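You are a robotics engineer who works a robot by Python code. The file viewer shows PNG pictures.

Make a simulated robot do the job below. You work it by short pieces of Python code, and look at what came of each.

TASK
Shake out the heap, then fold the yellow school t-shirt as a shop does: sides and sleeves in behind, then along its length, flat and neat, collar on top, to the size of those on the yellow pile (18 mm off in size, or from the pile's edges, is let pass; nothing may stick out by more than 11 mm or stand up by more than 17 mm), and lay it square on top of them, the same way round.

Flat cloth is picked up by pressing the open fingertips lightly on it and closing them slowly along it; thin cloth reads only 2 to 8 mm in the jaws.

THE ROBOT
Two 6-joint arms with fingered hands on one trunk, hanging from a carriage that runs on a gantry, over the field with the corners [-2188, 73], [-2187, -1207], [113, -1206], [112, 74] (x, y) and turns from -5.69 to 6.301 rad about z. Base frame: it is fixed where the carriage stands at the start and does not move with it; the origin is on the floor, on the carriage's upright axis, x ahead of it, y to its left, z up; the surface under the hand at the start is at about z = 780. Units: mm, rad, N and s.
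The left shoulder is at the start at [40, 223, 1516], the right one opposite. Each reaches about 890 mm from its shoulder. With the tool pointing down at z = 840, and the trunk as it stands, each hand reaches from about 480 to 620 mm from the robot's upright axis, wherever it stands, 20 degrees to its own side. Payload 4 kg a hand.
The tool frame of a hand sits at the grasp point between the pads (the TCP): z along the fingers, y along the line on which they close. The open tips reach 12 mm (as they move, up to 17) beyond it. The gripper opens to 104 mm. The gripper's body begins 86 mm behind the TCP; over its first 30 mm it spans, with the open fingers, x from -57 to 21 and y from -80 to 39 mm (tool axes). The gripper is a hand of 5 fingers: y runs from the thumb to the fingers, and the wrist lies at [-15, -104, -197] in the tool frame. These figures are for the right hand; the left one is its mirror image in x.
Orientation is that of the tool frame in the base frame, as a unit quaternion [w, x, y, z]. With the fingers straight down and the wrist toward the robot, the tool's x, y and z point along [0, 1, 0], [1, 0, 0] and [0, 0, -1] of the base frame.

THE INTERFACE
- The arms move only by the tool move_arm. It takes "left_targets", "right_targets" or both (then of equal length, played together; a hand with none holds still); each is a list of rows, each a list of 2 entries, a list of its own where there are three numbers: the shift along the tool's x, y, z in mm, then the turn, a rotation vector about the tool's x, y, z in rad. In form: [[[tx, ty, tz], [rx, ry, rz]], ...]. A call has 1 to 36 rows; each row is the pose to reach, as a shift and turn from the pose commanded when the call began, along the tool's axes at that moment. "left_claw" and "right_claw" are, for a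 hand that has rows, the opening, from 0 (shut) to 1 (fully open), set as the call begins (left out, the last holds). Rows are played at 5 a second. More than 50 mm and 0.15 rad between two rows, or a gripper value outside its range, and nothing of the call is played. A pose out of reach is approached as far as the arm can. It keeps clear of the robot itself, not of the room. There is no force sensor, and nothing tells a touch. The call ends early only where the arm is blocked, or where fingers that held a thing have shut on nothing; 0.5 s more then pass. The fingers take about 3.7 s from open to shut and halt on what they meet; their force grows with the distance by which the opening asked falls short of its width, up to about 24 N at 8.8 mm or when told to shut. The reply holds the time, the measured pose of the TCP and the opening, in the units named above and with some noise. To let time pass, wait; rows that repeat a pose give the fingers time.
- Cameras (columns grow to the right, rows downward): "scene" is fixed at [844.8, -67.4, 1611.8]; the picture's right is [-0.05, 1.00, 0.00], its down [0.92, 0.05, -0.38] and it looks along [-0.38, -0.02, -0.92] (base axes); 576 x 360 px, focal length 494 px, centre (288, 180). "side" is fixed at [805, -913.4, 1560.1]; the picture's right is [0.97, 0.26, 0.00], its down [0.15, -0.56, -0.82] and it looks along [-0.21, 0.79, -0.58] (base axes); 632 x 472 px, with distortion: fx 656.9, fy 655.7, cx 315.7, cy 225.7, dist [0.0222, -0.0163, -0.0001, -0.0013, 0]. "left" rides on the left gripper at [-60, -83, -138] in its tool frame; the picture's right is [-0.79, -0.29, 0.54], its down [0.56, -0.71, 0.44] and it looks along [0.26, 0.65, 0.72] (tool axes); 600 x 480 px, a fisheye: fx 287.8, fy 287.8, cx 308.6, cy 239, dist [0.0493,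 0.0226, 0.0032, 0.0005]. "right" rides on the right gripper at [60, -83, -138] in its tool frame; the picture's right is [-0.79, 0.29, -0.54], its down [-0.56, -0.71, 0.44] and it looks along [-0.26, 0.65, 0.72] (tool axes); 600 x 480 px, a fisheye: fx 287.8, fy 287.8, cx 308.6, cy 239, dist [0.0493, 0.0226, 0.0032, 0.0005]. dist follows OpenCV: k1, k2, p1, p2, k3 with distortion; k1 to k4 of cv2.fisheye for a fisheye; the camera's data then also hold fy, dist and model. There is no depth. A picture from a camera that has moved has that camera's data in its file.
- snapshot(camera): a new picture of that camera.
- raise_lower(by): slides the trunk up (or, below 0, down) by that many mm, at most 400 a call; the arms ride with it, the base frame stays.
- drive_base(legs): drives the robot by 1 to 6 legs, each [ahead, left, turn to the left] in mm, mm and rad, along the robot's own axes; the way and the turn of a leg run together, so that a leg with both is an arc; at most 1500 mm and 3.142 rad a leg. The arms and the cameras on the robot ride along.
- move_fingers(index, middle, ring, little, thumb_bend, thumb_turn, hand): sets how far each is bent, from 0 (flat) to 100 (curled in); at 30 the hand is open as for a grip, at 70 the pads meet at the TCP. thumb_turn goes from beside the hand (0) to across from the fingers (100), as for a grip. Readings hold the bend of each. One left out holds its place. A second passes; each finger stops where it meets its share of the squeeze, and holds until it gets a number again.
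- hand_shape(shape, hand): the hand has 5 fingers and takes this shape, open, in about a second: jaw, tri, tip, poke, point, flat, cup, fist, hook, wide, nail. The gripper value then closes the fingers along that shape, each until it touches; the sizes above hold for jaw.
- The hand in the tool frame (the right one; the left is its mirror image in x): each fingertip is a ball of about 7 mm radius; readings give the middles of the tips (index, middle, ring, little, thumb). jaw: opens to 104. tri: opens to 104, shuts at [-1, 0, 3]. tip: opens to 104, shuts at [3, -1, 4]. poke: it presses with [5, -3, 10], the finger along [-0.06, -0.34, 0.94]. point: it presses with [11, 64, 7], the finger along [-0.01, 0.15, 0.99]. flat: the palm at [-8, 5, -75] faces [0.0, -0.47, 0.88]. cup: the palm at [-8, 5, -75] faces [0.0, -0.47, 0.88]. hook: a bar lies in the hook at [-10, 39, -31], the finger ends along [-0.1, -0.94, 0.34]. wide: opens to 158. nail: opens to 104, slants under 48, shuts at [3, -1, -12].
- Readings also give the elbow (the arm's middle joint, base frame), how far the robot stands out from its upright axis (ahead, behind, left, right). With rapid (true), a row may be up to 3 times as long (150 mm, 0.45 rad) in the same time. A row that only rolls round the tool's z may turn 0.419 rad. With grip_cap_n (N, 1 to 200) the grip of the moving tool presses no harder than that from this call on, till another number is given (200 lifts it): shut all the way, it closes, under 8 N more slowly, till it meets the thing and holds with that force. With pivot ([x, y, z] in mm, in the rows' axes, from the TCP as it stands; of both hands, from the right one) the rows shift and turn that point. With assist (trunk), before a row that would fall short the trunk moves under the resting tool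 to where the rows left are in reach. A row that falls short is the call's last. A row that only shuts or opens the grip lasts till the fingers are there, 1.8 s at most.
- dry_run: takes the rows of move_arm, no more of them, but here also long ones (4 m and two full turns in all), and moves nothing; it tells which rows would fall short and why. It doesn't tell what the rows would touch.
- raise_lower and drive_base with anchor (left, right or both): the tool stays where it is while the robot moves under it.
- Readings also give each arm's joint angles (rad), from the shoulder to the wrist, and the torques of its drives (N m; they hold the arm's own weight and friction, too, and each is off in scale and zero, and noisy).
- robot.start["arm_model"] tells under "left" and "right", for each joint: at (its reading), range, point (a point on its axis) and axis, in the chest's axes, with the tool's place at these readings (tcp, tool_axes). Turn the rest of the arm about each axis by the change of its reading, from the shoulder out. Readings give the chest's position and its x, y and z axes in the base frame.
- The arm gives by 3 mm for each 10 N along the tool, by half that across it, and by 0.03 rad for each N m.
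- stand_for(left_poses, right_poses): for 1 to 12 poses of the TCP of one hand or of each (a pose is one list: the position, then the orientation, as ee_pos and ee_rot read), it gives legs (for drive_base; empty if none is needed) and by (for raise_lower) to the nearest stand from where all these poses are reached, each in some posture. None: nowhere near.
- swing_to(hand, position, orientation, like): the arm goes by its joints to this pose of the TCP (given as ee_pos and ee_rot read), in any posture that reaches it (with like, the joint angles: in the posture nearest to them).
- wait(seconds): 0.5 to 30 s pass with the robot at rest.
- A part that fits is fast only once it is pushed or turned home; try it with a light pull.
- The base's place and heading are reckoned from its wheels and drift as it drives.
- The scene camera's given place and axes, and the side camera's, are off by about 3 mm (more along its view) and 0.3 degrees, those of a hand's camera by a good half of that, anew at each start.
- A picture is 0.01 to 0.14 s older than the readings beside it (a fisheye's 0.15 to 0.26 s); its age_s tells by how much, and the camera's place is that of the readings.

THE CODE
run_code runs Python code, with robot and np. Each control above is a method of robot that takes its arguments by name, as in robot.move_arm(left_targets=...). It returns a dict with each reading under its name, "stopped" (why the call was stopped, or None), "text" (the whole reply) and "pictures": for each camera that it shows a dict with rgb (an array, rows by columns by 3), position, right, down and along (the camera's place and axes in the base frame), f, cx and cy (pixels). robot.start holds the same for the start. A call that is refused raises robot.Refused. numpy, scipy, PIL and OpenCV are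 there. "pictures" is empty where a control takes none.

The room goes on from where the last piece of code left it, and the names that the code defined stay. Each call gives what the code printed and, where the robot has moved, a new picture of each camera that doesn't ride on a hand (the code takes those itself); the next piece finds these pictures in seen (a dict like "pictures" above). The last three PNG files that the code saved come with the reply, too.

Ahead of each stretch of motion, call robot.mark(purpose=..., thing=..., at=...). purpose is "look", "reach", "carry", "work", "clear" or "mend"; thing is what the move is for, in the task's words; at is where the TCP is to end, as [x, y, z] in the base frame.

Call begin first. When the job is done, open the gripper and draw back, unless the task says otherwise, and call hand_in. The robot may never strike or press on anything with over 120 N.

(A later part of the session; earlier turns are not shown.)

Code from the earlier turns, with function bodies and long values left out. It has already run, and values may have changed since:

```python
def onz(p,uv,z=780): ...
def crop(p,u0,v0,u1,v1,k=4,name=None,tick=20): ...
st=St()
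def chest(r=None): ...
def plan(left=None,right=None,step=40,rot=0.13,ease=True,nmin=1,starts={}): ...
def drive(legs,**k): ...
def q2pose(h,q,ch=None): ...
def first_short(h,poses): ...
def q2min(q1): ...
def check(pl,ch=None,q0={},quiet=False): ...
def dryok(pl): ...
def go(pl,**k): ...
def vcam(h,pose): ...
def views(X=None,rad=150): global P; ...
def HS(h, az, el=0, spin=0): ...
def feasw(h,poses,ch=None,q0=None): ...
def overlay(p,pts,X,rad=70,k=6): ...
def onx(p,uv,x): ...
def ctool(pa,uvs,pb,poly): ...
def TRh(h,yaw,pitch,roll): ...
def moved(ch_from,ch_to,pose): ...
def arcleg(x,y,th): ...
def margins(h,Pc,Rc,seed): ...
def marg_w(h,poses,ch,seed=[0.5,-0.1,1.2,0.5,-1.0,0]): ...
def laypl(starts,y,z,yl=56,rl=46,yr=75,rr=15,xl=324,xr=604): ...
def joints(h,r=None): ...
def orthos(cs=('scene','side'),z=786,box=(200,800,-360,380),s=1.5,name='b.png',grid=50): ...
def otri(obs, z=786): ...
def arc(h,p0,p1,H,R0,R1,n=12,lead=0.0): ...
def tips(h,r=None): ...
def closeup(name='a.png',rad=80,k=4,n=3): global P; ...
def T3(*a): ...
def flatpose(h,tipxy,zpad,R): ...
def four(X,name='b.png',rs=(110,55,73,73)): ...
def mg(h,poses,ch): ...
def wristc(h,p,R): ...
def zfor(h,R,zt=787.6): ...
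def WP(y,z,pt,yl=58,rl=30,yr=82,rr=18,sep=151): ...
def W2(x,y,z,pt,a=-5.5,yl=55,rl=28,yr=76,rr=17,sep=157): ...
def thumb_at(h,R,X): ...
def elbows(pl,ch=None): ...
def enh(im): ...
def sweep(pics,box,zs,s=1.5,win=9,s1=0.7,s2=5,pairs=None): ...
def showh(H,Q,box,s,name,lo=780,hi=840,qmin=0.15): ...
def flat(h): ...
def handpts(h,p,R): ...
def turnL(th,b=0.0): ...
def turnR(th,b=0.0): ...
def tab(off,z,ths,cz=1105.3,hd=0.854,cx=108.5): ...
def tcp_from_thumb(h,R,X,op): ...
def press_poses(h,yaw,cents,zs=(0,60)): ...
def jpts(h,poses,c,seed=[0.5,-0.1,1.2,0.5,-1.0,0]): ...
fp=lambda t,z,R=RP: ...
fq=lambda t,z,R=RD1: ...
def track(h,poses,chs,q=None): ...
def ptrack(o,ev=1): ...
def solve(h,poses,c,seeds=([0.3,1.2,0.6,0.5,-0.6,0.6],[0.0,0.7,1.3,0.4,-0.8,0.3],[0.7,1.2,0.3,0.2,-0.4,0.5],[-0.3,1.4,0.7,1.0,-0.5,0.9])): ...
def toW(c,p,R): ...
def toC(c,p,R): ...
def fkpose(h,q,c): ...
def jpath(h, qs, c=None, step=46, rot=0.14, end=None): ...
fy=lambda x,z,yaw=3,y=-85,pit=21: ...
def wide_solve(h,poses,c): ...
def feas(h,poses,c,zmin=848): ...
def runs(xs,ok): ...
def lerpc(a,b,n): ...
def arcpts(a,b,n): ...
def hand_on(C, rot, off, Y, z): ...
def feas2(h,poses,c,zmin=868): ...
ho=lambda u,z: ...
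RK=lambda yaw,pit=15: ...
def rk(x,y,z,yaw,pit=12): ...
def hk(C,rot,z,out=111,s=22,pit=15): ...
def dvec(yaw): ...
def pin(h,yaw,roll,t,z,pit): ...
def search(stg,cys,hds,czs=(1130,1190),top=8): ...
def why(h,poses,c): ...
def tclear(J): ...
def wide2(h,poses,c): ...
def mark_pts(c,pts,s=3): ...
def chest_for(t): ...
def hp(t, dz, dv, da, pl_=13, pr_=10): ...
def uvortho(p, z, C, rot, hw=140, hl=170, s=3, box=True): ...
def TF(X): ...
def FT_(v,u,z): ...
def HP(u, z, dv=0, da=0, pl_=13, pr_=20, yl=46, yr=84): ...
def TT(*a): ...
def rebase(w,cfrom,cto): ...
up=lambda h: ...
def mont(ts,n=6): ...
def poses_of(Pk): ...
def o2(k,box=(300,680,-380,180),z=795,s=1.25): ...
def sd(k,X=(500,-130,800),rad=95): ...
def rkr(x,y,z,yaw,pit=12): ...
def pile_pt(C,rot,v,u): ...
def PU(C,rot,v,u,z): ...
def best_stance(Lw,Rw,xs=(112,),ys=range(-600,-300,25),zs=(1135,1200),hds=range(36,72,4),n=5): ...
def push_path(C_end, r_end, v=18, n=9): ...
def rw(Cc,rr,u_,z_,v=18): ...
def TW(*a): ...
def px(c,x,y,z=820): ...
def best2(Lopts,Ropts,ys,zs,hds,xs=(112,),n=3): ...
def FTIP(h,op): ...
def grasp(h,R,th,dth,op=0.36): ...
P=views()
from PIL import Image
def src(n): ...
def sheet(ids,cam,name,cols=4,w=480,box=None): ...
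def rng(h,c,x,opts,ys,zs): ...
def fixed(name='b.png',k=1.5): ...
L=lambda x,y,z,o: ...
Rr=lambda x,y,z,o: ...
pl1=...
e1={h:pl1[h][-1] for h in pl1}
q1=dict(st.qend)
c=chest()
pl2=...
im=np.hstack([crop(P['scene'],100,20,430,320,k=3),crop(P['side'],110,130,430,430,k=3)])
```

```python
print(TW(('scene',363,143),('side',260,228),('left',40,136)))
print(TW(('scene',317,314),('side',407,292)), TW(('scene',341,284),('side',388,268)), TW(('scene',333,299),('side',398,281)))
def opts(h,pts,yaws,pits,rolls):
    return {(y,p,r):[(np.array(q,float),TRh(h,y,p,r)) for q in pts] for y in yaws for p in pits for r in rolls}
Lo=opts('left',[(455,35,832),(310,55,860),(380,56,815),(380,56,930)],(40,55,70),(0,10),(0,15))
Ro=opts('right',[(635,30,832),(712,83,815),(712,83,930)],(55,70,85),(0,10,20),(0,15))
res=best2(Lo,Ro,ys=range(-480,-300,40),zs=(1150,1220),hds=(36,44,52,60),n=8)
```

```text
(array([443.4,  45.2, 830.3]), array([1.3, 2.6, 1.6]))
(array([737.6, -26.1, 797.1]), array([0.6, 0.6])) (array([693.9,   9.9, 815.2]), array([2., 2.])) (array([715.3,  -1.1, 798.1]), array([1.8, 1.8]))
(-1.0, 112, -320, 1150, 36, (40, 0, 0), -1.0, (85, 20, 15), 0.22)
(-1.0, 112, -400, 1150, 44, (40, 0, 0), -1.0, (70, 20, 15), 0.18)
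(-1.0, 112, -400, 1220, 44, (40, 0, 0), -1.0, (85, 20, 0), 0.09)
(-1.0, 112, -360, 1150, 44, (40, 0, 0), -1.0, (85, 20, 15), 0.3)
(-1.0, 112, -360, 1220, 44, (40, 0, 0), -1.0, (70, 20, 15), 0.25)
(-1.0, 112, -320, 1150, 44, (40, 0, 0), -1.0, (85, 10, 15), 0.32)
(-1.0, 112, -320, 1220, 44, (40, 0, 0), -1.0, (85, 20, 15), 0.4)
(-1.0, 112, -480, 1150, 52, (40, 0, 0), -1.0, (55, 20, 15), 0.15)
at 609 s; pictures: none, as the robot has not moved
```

```python
for c in [(112,-360,1220,np.radians(44)),(112,-440,1220,np.radians(48)),(112,-480,1220,np.radians(52)),(112,-400,1280,np.radians(48))]:
    print(c)
    for o in [(40,0,0),(40,10,15),(40,10,30),(55,10,30),(55,20,15),(55,20,30),(70,20,20),(25,10,20)]:
        print(' ',o,feas2('left',[(np.array(q,float),TRh('left',*o)) for q in [(455,35,832),(310,55,860),(340,55,860),(380,56,815),(380,56,930)]],c)[0].round(2))
    for o in [(55,20,15),(70,20,15),(70,10,15),(85,10,15),(85,20,0),(70,25,0),(70,30,10)]:
        print('  R',o,feas2('right',[(np.array(q,float),TRh('right',*o)) for q in [(635,30,832),(712,83,815),(712,83,930)]],c)[0].round(2))
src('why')
```

```text
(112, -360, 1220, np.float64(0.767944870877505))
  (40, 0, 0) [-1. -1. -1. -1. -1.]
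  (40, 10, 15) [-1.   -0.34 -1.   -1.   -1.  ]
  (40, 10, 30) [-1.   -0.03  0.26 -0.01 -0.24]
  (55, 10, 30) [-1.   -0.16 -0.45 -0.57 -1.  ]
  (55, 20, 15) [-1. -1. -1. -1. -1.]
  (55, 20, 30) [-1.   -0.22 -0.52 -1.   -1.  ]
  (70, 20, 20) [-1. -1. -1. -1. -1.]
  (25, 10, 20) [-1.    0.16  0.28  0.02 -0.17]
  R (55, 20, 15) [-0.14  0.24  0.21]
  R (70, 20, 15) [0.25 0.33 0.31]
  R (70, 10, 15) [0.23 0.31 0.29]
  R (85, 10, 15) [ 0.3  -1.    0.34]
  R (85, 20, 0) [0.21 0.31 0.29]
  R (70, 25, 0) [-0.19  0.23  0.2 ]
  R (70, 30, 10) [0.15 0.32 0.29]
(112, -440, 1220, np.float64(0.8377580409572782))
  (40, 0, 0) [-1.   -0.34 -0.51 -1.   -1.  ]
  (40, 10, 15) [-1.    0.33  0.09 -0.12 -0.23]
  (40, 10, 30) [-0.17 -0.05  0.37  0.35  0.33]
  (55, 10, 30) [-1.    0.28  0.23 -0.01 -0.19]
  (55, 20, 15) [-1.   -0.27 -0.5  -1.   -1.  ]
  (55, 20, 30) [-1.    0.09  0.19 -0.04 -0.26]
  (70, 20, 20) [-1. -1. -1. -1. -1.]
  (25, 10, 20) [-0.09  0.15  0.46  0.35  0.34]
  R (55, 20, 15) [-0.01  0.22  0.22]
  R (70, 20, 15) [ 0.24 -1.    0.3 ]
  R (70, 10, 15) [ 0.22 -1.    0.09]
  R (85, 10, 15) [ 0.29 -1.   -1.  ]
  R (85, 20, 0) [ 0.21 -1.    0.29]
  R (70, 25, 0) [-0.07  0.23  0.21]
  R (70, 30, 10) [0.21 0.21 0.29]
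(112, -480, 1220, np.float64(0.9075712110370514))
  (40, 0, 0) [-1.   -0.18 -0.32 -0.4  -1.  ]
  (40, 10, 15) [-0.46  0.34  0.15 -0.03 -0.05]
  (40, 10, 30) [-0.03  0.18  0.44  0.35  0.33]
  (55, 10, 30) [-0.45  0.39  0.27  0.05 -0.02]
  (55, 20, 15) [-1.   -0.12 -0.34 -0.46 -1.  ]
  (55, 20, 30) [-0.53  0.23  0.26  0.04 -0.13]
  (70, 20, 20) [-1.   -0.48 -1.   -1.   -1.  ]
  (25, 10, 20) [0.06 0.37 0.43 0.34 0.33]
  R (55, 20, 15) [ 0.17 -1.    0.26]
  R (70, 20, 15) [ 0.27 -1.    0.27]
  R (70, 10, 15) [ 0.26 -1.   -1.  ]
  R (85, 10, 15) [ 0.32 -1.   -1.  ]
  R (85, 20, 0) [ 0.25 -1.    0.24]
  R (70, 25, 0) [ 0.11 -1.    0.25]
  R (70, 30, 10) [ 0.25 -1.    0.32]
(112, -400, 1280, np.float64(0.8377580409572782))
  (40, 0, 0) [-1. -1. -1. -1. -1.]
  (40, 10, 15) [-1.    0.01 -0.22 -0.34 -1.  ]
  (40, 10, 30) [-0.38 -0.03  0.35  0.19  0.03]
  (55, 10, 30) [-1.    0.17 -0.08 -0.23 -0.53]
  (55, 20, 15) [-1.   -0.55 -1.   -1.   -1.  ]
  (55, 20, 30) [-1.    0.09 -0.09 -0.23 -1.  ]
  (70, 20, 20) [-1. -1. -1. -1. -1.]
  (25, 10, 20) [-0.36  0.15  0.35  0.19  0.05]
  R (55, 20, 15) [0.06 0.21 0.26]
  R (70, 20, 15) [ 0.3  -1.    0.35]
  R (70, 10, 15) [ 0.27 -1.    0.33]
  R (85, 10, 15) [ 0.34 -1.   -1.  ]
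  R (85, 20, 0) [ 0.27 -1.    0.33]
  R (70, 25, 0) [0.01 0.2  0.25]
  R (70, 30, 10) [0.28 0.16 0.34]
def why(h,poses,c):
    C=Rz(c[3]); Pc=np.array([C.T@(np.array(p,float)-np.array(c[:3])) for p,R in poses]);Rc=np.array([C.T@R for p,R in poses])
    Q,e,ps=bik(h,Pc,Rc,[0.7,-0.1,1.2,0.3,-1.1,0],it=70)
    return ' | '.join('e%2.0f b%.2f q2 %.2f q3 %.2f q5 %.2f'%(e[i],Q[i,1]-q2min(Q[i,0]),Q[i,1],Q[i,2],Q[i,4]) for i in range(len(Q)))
at 609 s; pictures: none, as the robot has not moved
```

```python
Lo=opts('left',[(455,35,832),(325,55,860)],(15,25,35,45),(0,10),(10,20,30))
Ro=opts('right',[(645,30,832),(645,40,900)],(55,70,85),(0,10,20),(0,15))
res=best2(Lo,Ro,ys=range(-520,-300,40),zs=(1150,1220),hds=(30,36,42,48,54),n=8)
Lo=opts('left',[(380,56,815),(380,56,930)],(15,25,35,45),(0,10),(10,20,30))
Ro=opts('right',[(712,83,815),(712,83,930)],(55,70,85),(0,10,20),(0,15))
res=best2(Lo,Ro,ys=range(-440,-260,40),zs=(1150,1220),hds=(30,36,42,48),n=8)
```

```text
(0.31, 112, -520, 1150, 54, (15, 10, 30), 0.31, (85, 20, 15), 0.35)
(0.28, 112, -480, 1220, 48, (15, 0, 30), 0.34, (85, 20, 15), 0.28)
(0.27, 112, -480, 1150, 48, (25, 0, 30), 0.3, (85, 20, 15), 0.27)
(0.27, 112, -440, 1220, 48, (15, 0, 30), 0.27, (85, 20, 15), 0.32)
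(0.27, 112, -520, 1220, 54, (15, 10, 30), 0.32, (70, 20, 15), 0.27)
(0.26, 112, -480, 1220, 54, (15, 10, 30), 0.26, (85, 20, 15), 0.39)
(0.24, 112, -480, 1150, 54, (15, 10, 30), 0.24, (85, 20, 15), 0.39)
(0.21, 112, -440, 1220, 42, (15, 0, 20), 0.31, (85, 20, 15), 0.21)
(0.34, 112, -400, 1220, 48, (25, 10, 30), 0.35, (70, 20, 15), 0.34)
(0.27, 112, -360, 1220, 42, (15, 10, 30), 0.34, (70, 20, 15), 0.27)
(0.25, 112, -320, 1220, 42, (15, 10, 30), 0.25, (85, 20, 15), 0.34)
(0.25, 112, -360, 1220, 48, (15, 10, 30), 0.25, (70, 20, 15), 0.39)
(0.23, 112, -440, 1150, 48, (15, 10, 30), 0.23, (70, 20, 15), 0.3)
(0.22, 112, -440, 1220, 48, (25, 10, 30), 0.42, (55, 20, 15), 0.22)
(0.18, 112, -320, 1220, 36, (15, 0, 30), 0.18, (70, 20, 15), 0.2)
(0.14, 112, -400, 1220, 42, (15, 10, 30), 0.43, (55, 20, 15), 0.14)
at 609 s; pictures: none, as the robot has not moved
```

```python
c=chest(); c1=(112,-480,c[2],c[3])
RL=TRh('left',20,8,26); RR=TRh('right',78,20,12)
print(feas2('left',[(np.array(q,float),RL) for q in [(452,32,832),(452,32,900),(325,55,860)]],c1)[0], feas2('right',[(np.array(q,float),RR) for q in [(645,30,832),(665,10,930)]],c1)[0])
hl=rebase((np.array([448,30,905.]),RL),c1,c); hr=rebase((np.array([672,5,945.]),RR),c1,c)
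cr=st.cmd['right']
pl=plan(left=[hl],right=[(cr[0]+[4,-6,4],cr[1]),hr],nmin=9)
robot.mark(purpose='mend',thing='yellow school t-shirt',at=[448,30,905])
go(pl,lc=0.38,rc=0.38)
views()
print(st.r['right_shape'],st.r['right_fingertips'])
im=np.hstack([crop(P['scene'],100,20,430,320,k=3),crop(P['side'],110,130,430,430,k=3)]); Image.fromarray(im).save('b.png')
```

```text
[0.28  0.266 0.387] [0.28  0.317]
left n 10 maxerr 0.0  body 0.08@0 lim 0.23 |q5| 1.37 dq 0.11 elb y<-484 z>935 wr y<-228 z>1023 end [ 0.57 -0.13  1.58  0.57 -1.56 -0.18]
right n 10 maxerr 0.0  body 0.30@8 lim 0.32 |q5| 1.21 dq 0.10 elb y<-657 z>1004 wr y<-438 z>1068 end [ 0.8  -0.07  1.24  0.54 -1.21 -0.39]
t 611.5 stopped None chest [ 112.3   -788.2   1220.3      0.872]
  left [ 447.9 -277.8  903.7] err [-0.3  0.5 -1.3] rot err 0.001 w 37.6 q [ 0.57 -0.13  0.    1.58  0.58 -1.56 -0.19] elb [136.0, -482.9, 949.0]
  right [ 672.3 -304.   944.6] err [ 0.1 -0.7 -0.4] rot err 0.003 w 40.3 q [ 0.8  -0.07  0.    1.24  0.54 -1.21 -0.39] elb [463.0, -681.0, 1004.0]
tri [[8.3, 27.2, 4.7], [-10.3, 26.4, 3.4], [-25.6, -6.4, -55.1], [-41.9, -10.1, -61.7], [-0.6, -28.2, 3.0]]
at 612 s; pictures: scene, side, a.png, b.png
```

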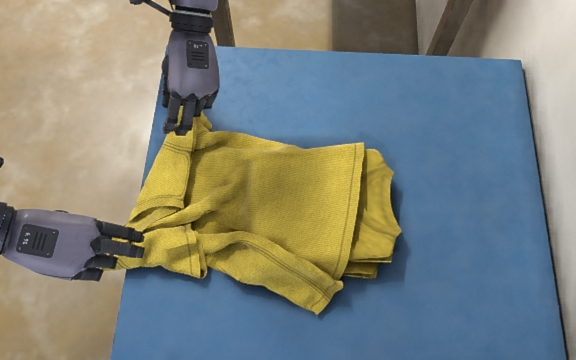

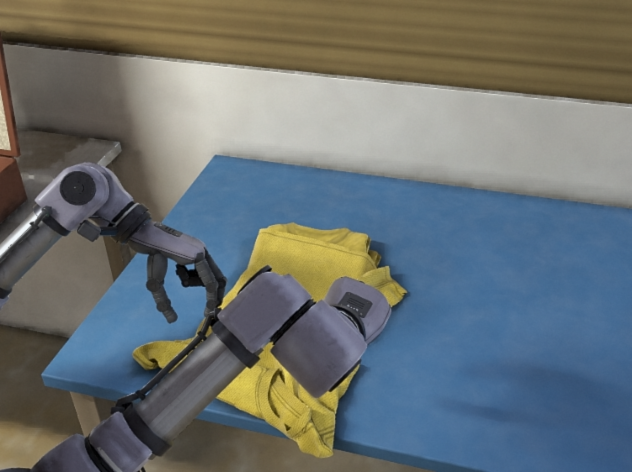

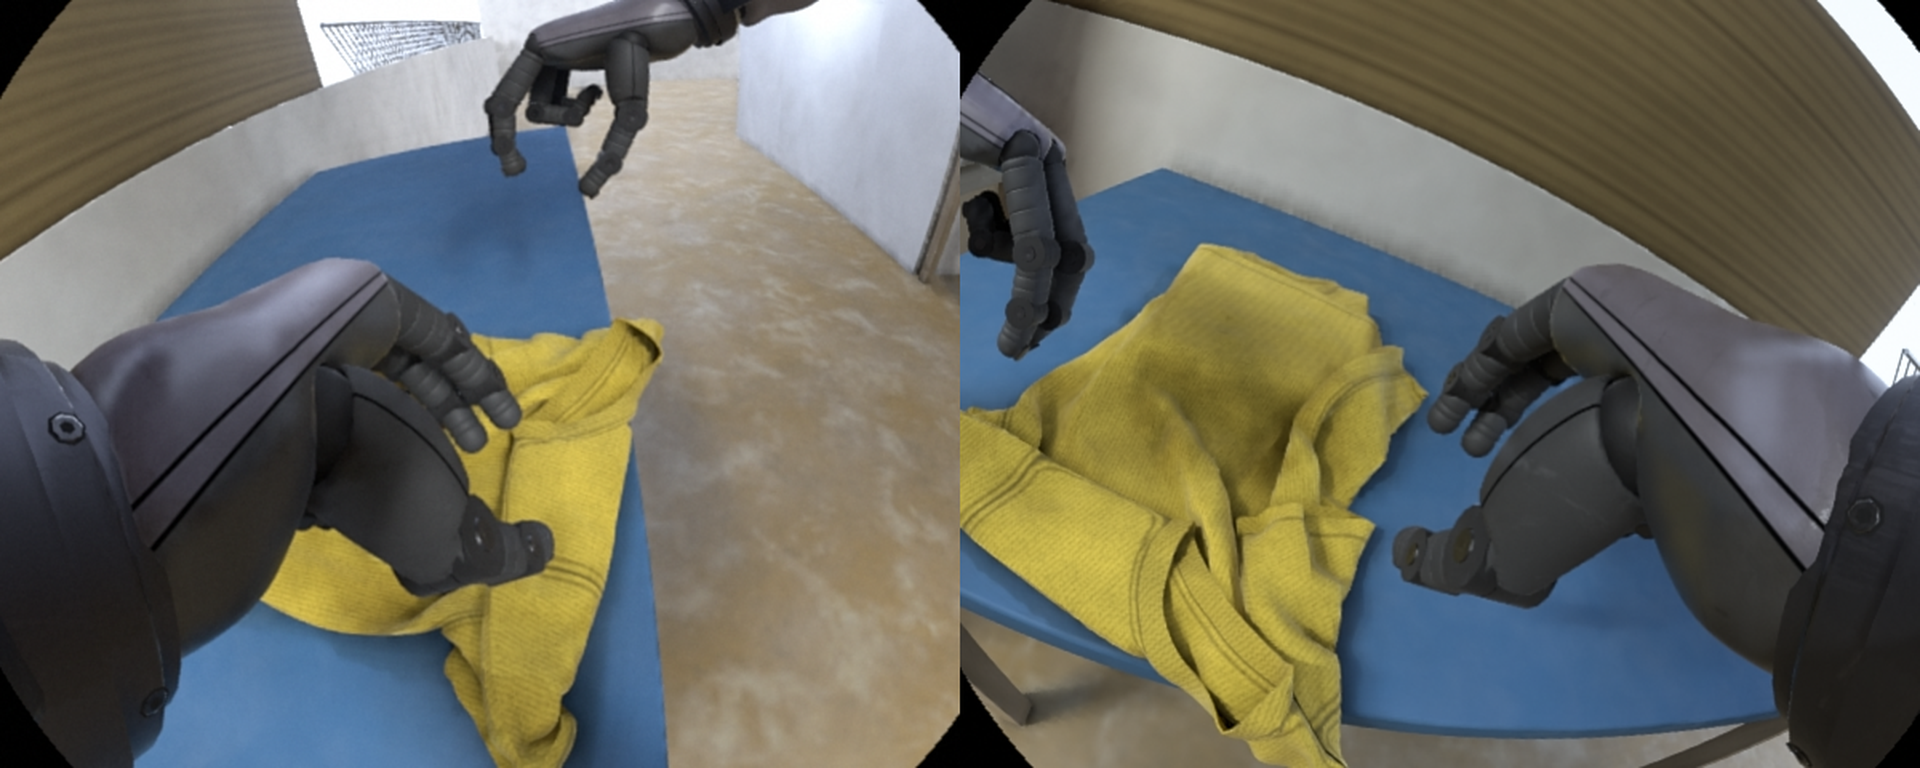

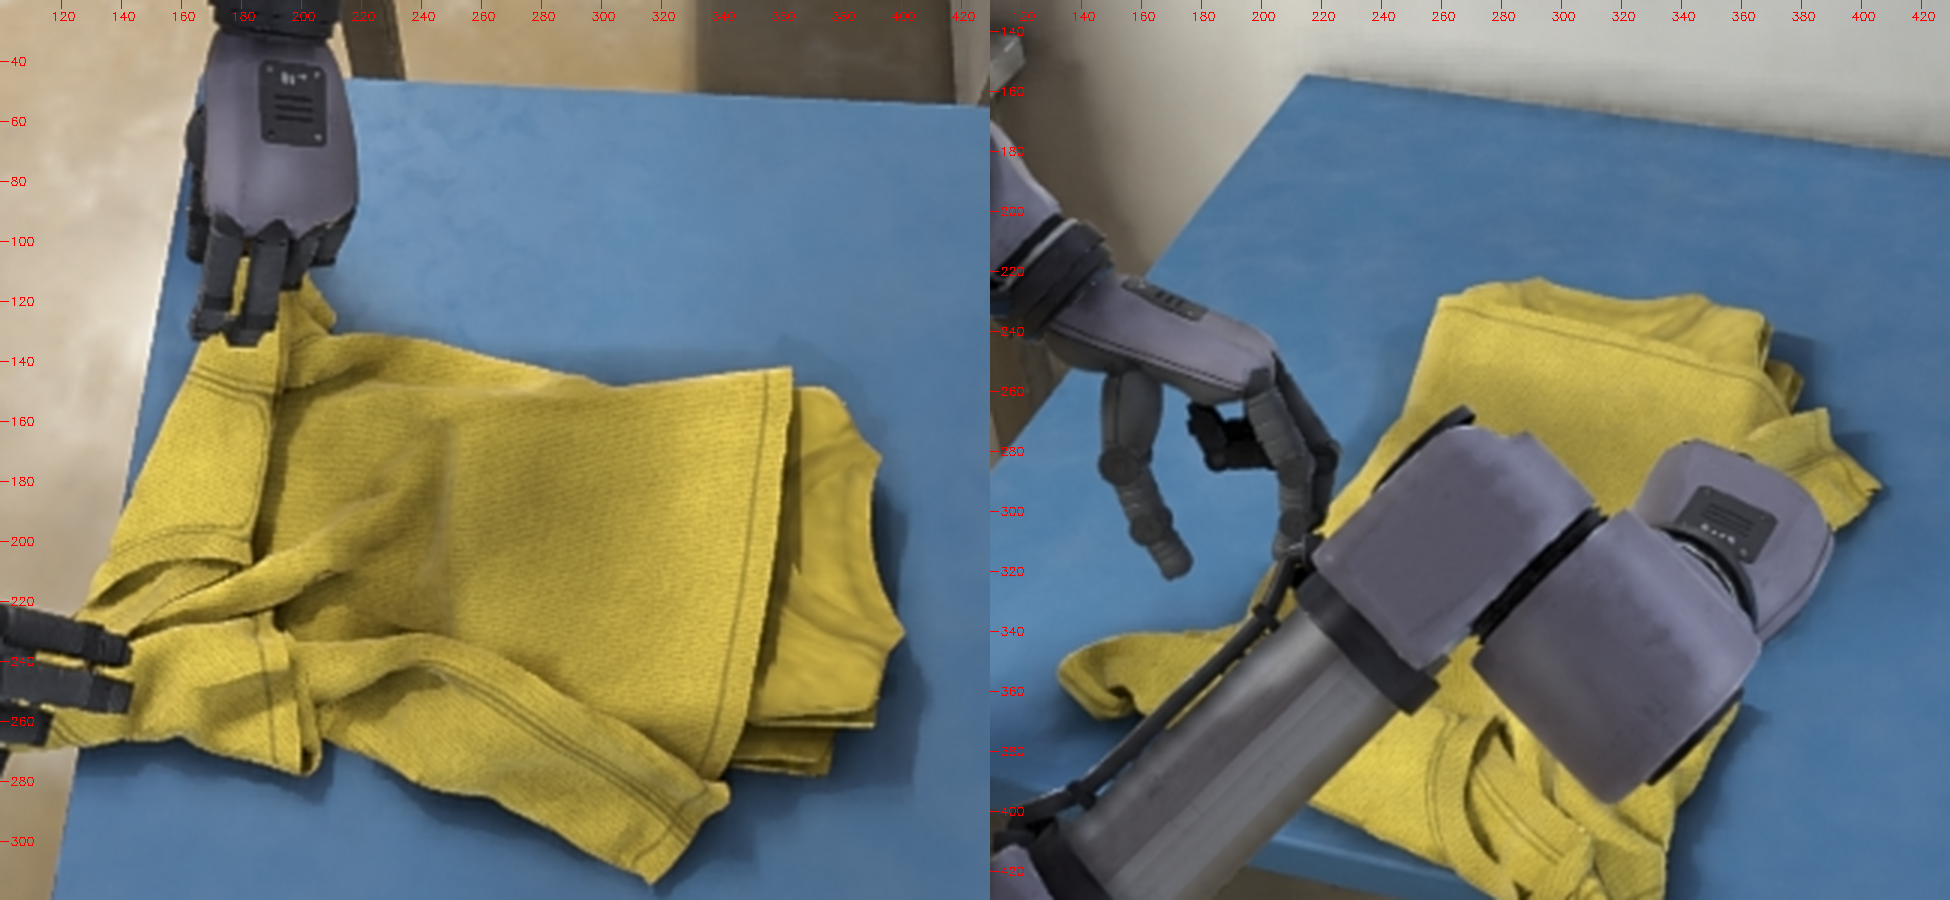

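```python
robot.mark(purpose='reach',thing='yellow school t-shirt',at=[448,30,905])
drive([arcleg(112,-480,chest()[3])])
views(); P91=P
im=np.hstack([crop(P['left'],180,200,420,440,k=4),crop(P['right'],160,180,400,420,k=4)]); Image.fromarray(im).save('b.png')
print(tips('left'))
```

```text
t 613.9 stopped None chest [ 112.3   -480.9   1220.3      0.869]
  left [449.2  28.5 903.7] err [0. 0. 0.] rot err 0.000 w 37.6 q [ 0.57 -0.13  0.    1.58  0.58 -1.56 -0.18] elb [137.0, -176.0, 949.0]
  right [673.8   1.4 944.6] err [0. 0. 0.] rot err 0.000 w 40.3 q [ 0.8  -0.07  0.    1.24  0.54 -1.21 -0.39] elb [464.0, -375.0, 1004.0]
[[477.5  28.8 908. ]
 [473.4  44.6 899.5]
 [424.6  19.4 896.8]]
at 614 s; pictures: scene, side, a.png, b.png
```

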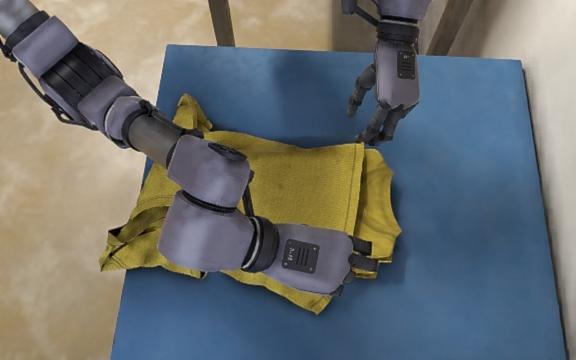

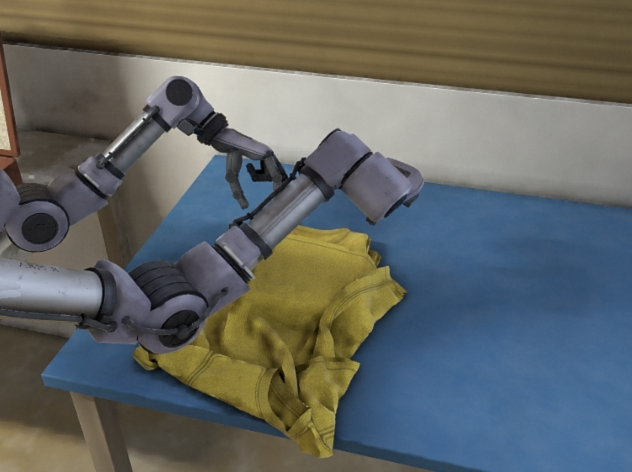

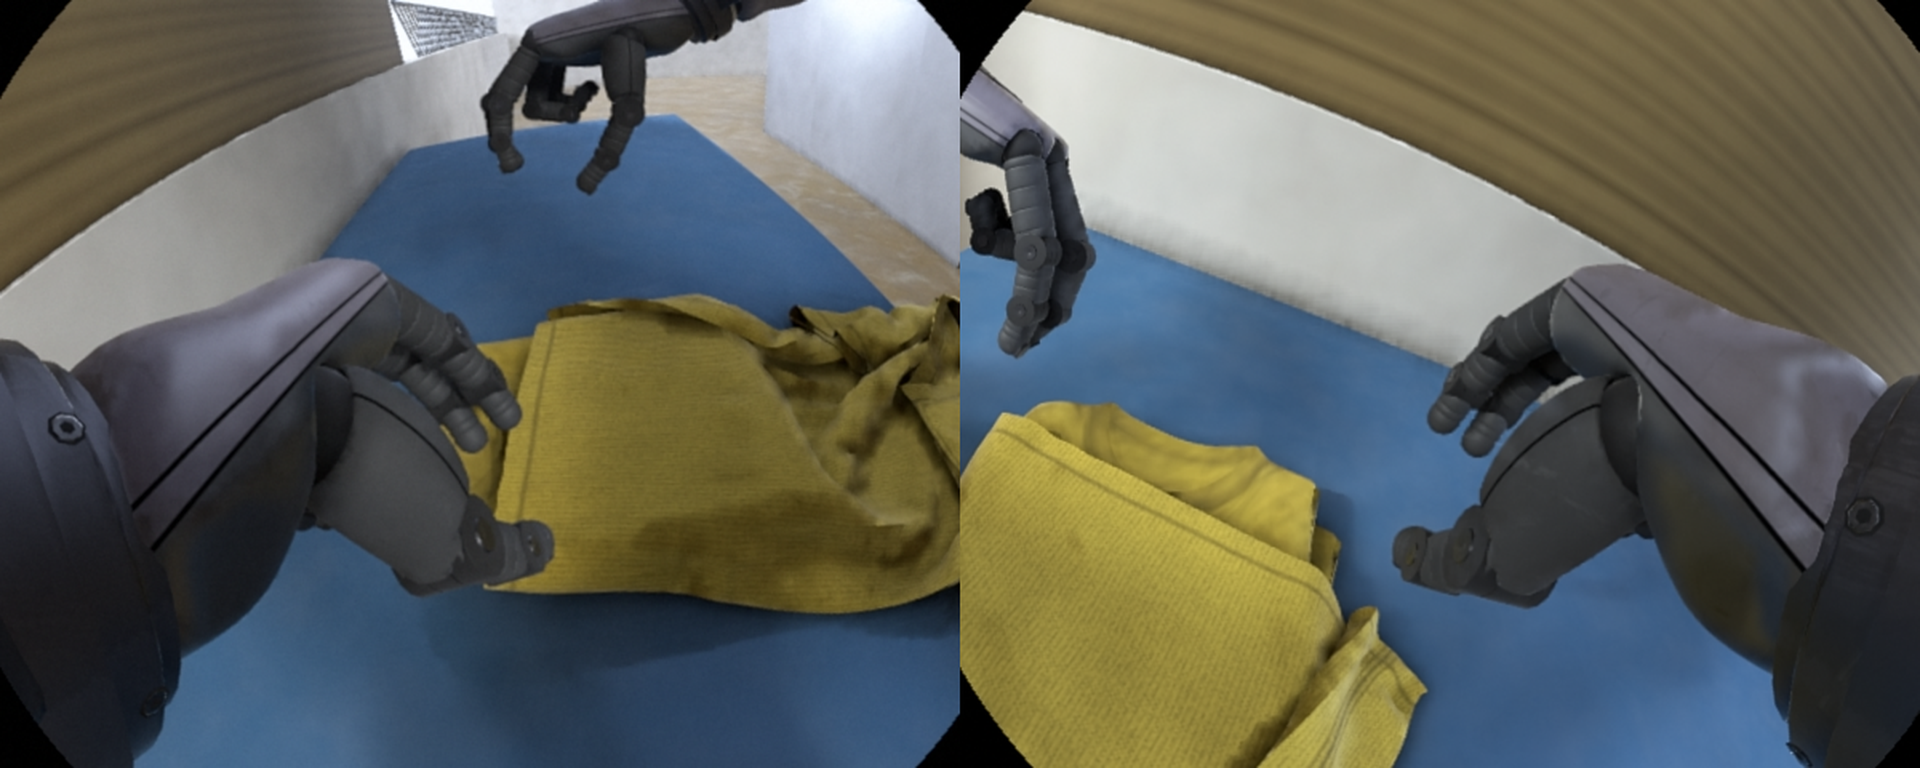

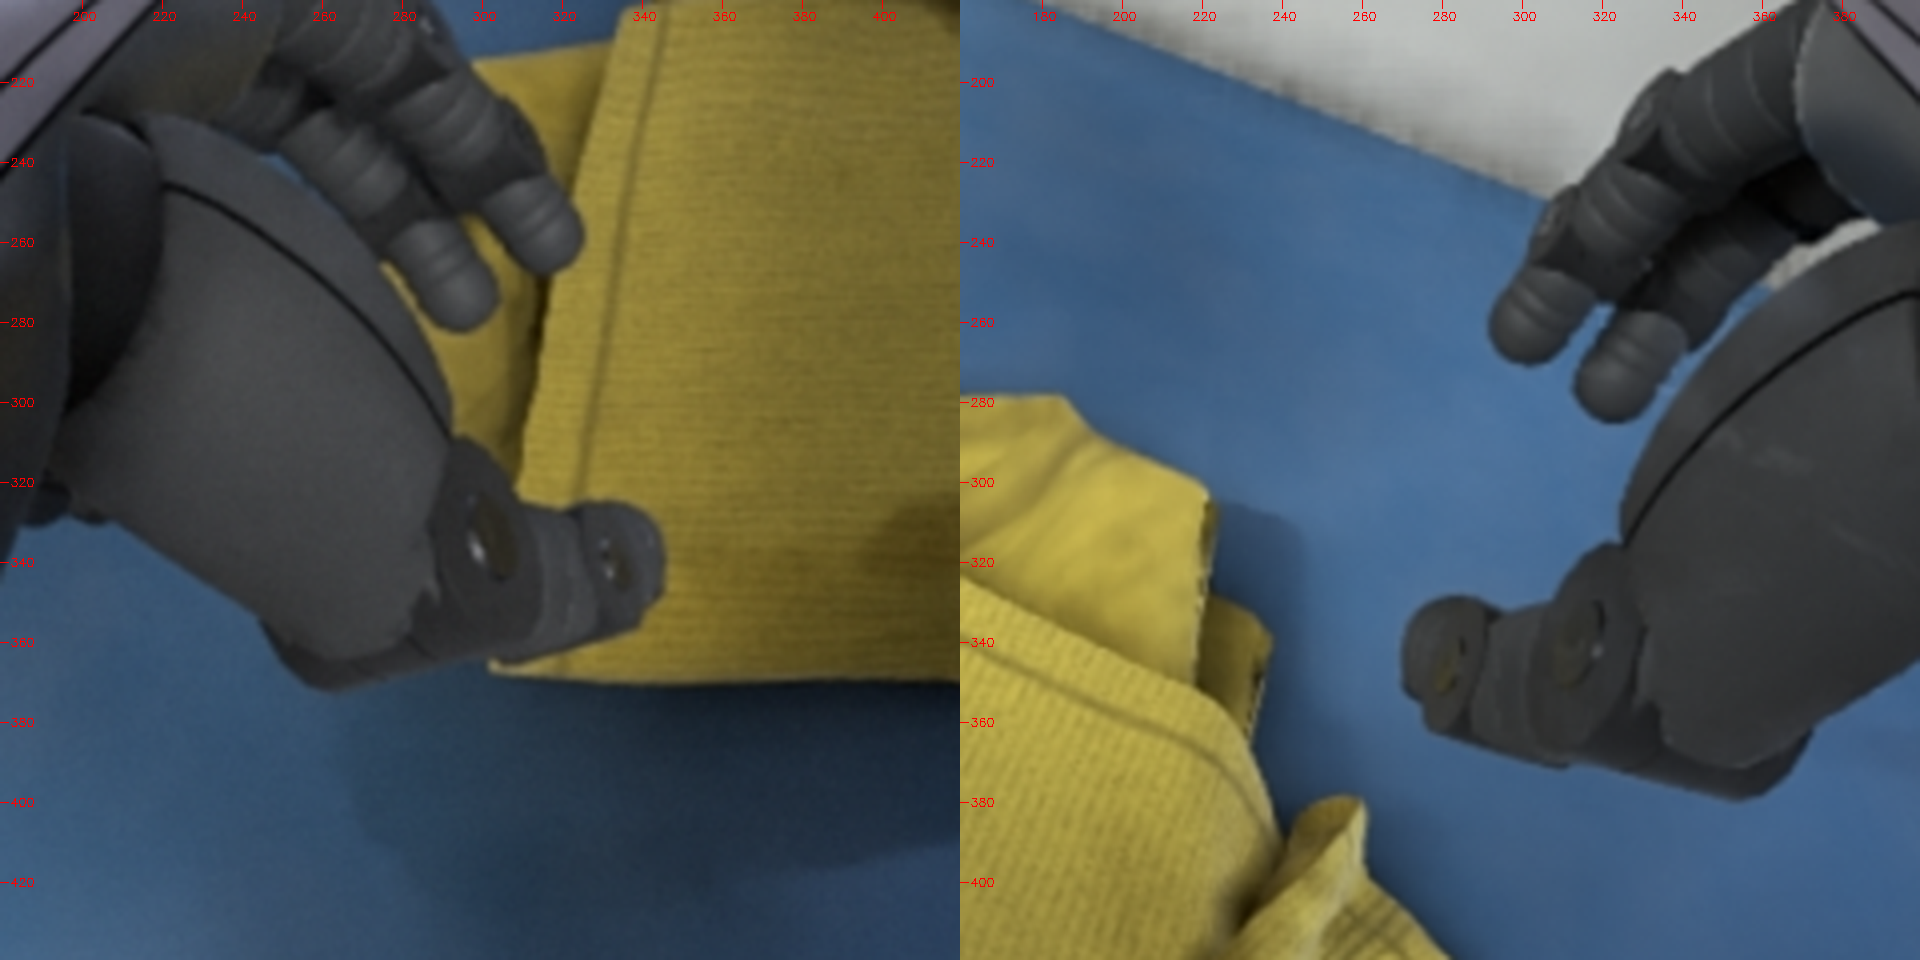

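```python
print(TW(('left',302,367),('scene',363,143)), TW(('left',302,367),('scene',363,143),('right',26,258)))
print(TW(('left',319,368),('scene',355,144)))
print([onz(P['left'],np.array(uv),z).round() for uv in [(302,367),(360,370),(430,371)] for z in (815,830)])
im=np.hstack([crop(P['left'],280,300,440,400,k=6),crop(P['scene'],280,110,400,210,k=6)]); Image.fromarray(im).save('b.png')
crop(P['right'],0,230,160,350,k=6,name='a.png')
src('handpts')
```

```text
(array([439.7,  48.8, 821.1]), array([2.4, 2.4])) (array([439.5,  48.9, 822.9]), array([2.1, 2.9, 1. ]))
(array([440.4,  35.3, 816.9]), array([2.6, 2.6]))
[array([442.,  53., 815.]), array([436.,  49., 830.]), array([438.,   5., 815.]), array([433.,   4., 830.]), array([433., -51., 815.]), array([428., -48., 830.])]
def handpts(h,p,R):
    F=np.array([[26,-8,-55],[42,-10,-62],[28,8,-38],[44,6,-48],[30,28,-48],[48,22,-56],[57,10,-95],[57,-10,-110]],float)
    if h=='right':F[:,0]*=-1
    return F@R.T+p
at 614 s; pictures: b.png, a.png
```

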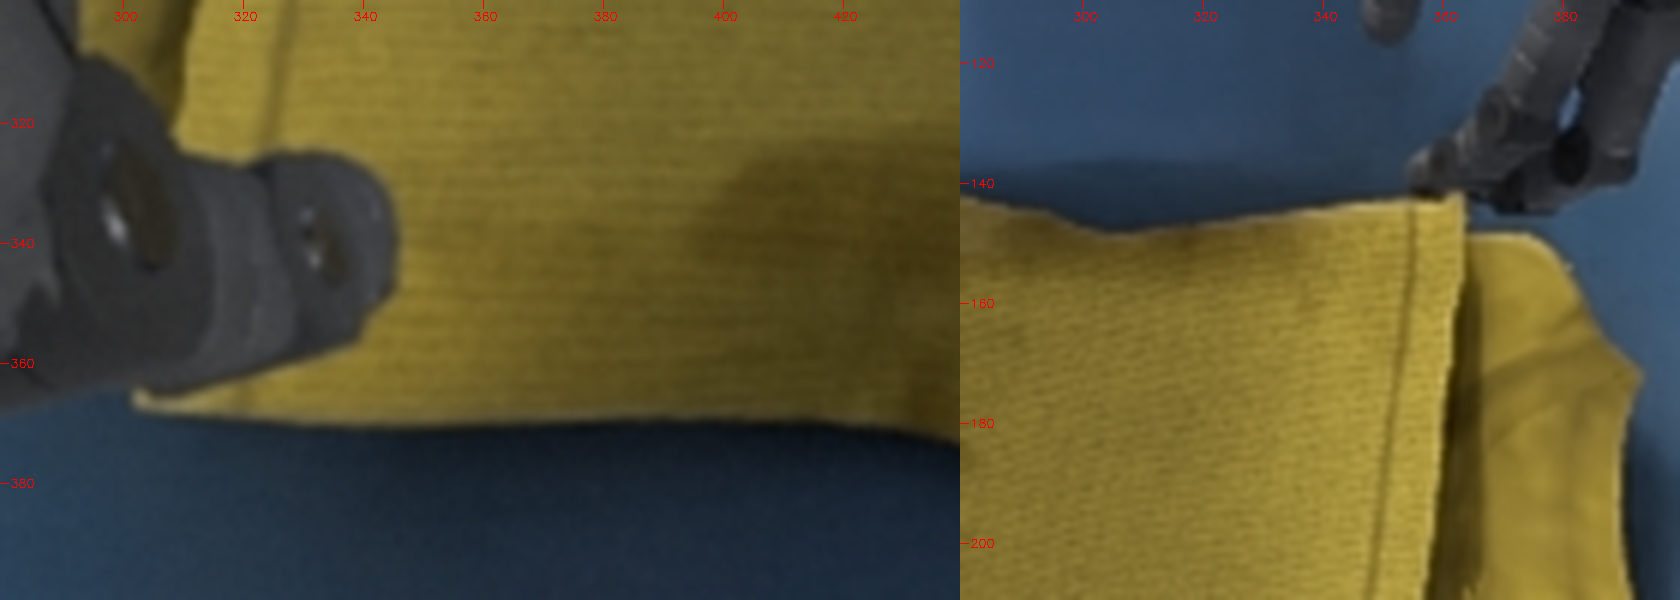

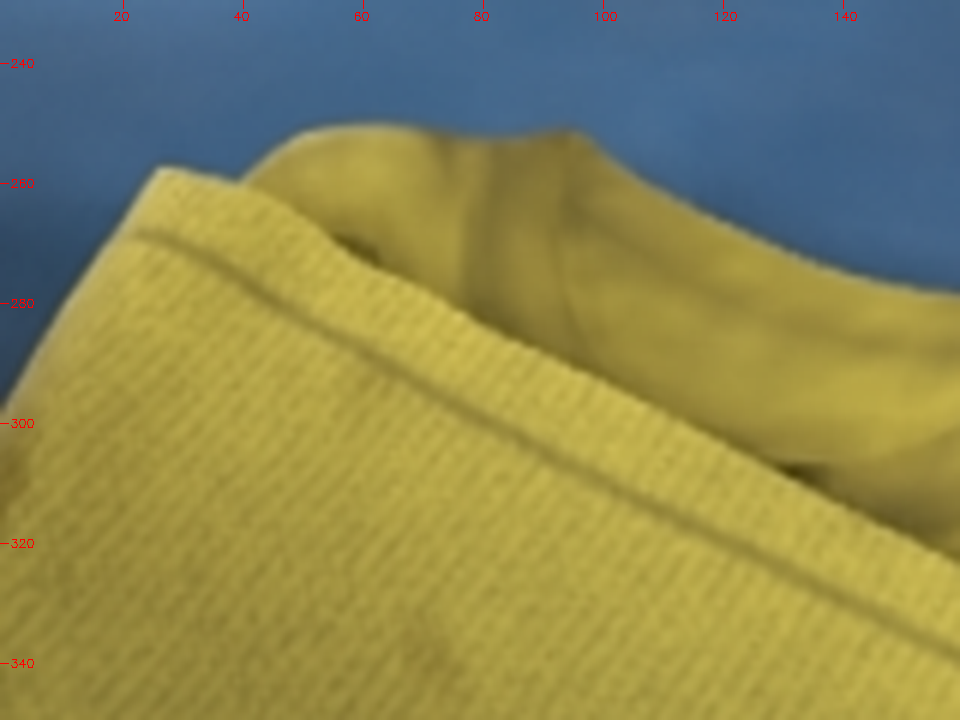

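```python
c=chest()
for o in [(20,18,26),(15,18,22),(15,16,26),(10,16,20)]:
    R=TRh('left',*o)
    g=grasp('left',R,np.array([418,19,817.]),np.array([21,6,9.]),op=0.38)
    print(o,feas2('left',g[:2]+[(np.array([325,55,865.]),R)],c)[0].round(2))
    for (p,_),op in zip(g[:2],(0.38,0)): print('   ',p.round(),(FTIP('left',op)@R.T+p).round().tolist(), handpts('left',p,R)[:,2].min().round())
```

```text
(20, 18, 26) [0.34 0.33 0.03]
    [441.  29. 828.] [[468.0, 29.0, 836.0], [465.0, 45.0, 829.0], [418.0, 19.0, 817.0]] 851.0
    [444.  28. 831.] [[454.0, 22.0, 833.0], [450.0, 39.0, 825.0], [439.0, 25.0, 826.0]] 854.0
(15, 18, 22) [0.32 0.32 0.1 ]
    [442.  27. 828.] [[469.0, 24.0, 836.0], [467.0, 42.0, 829.0], [418.0, 19.0, 817.0]] 854.0
    [445.  28. 831.] [[454.0, 20.0, 832.0], [451.0, 38.0, 826.0], [439.0, 25.0, 826.0]] 857.0
(15, 16, 26) [0.35 0.34 0.14]
    [442.  27. 827.] [[470.0, 24.0, 834.0], [467.0, 41.0, 827.0], [418.0, 19.0, 817.0]] 851.0
    [445.  28. 831.] [[454.0, 21.0, 833.0], [452.0, 38.0, 825.0], [439.0, 25.0, 826.0]] 854.0
(10, 16, 20) [0.32 0.32 0.23]
    [443.  24. 827.] [[470.0, 20.0, 834.0], [469.0, 37.0, 828.0], [418.0, 19.0, 817.0]] 855.0
    [445.  27. 831.] [[454.0, 19.0, 832.0], [452.0, 37.0, 826.0], [439.0, 25.0, 826.0]] 858.0
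at 614 s; pictures: none, as the robot has not moved
```

```python
RL=TRh('left',12,16,21)
g=grasp('left',RL,np.array([417,19,818.]),np.array([22,6,10.]),op=0.38)
robot.mark(purpose='reach',thing='yellow school t-shirt',at=g[1][0].round().tolist())
go(plan(left=[(g[0][0]+[-3,0,25],RL),g[0]],step=30))
go(plan(left=[g[1]],nmin=8,ease=False),lc=0.0,grip_cap_n=14)
print(st.r['left_fingertips'])
robot.mark(purpose='work',thing='yellow school t-shirt',at=[425,32,865])
go(plan(left=[(np.array([425,32,865.]),RL)],step=20))
views(); P92=P
im=np.hstack([crop(P['left'],200,200,440,440,k=4),crop(P['scene'],240,70,430,310,k=4)]); Image.fromarray(im).save('b.png')
```

```text
left n 4 maxerr 0.0  body 0.15@0 lim 0.28 |q5| 1.36 dq 0.13 elb y<-179 z>926 wr y<79 z>971 end [ 0.46 -0.08  1.5   0.72 -1.36 -0.5 ]
t 615.2 stopped None chest [ 112.3   -480.8   1220.4      0.869]
  left [442.1  25.6 829.7] err [0.5 0.2 1.3] rot err 0.007 w 37.6 q [ 0.46 -0.08  0.    1.5   0.73 -1.36 -0.51] elb [104.0, -188.0, 926.0]
  right [673.8   1.5 944.4] err [ 0.   0.1 -0.2] rot err 0.000 w 40.3 q [ 0.8  -0.07  0.    1.24  0.54 -1.21 -0.39] elb [464.0, -375.0, 1004.0]
left n 8 maxerr 0.0  body 0.16@0 lim 0.32 |q5| 1.36 dq 0.01 elb y<-186 z>926 wr y<79 z>972 end [ 0.47 -0.08  1.49  0.72 -1.36 -0.5 ]
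t 619.9 stopped None chest [ 112.3   -480.9   1220.3      0.869]
  left [445.3  26.6 832.9] err [ 0.3 -0.8 -0. ] rot err 0.001 w 0.0 q [ 0.47 -0.09  0.    1.49  0.72 -1.36 -0.5 ] elb [107.0, -187.0, 928.0]
  right [673.8   1.3 944.4] err [ 0.  -0.1 -0.2] rot err 0.000 w 40.3 q [ 0.8  -0.07  0.    1.24  0.54 -1.21 -0.39] elb [464.0, -375.0, 1004.0]
[[-7.1, 3.2, 3.7], [9.7, 15.4, 1.9], [27.1, -4.0, -65.1], [42.6, -7.6, -70.7], [3.3, -0.2, 2.0]]
left n 2 maxerr 0.0  body 0.18@0 lim 0.34 |q5| 1.40 dq 0.06 elb y<-179 z>926 wr y<84 z>992 end [ 0.46 -0.04  1.61  0.75 -1.44 -0.42]
t 620.7 stopped None chest [ 112.3   -481.    1220.3      0.869]
  left [425.   31.  864.7] err [ 0.  -1.  -0.3] rot err 0.001 w 0.0 q [ 0.46 -0.04  0.    1.61  0.75 -1.44 -0.42] elb [95.0, -179.0, 925.0]
  right [673.9   1.3 944.4] err [ 0.1 -0.1 -0.2] rot err 0.000 w 40.3 q [ 0.8  -0.07  0.    1.24  0.54 -1.21 -0.39] elb [464.0, -375.0, 1004.0]
at 621 s; pictures: scene, side, a.png, b.png
```

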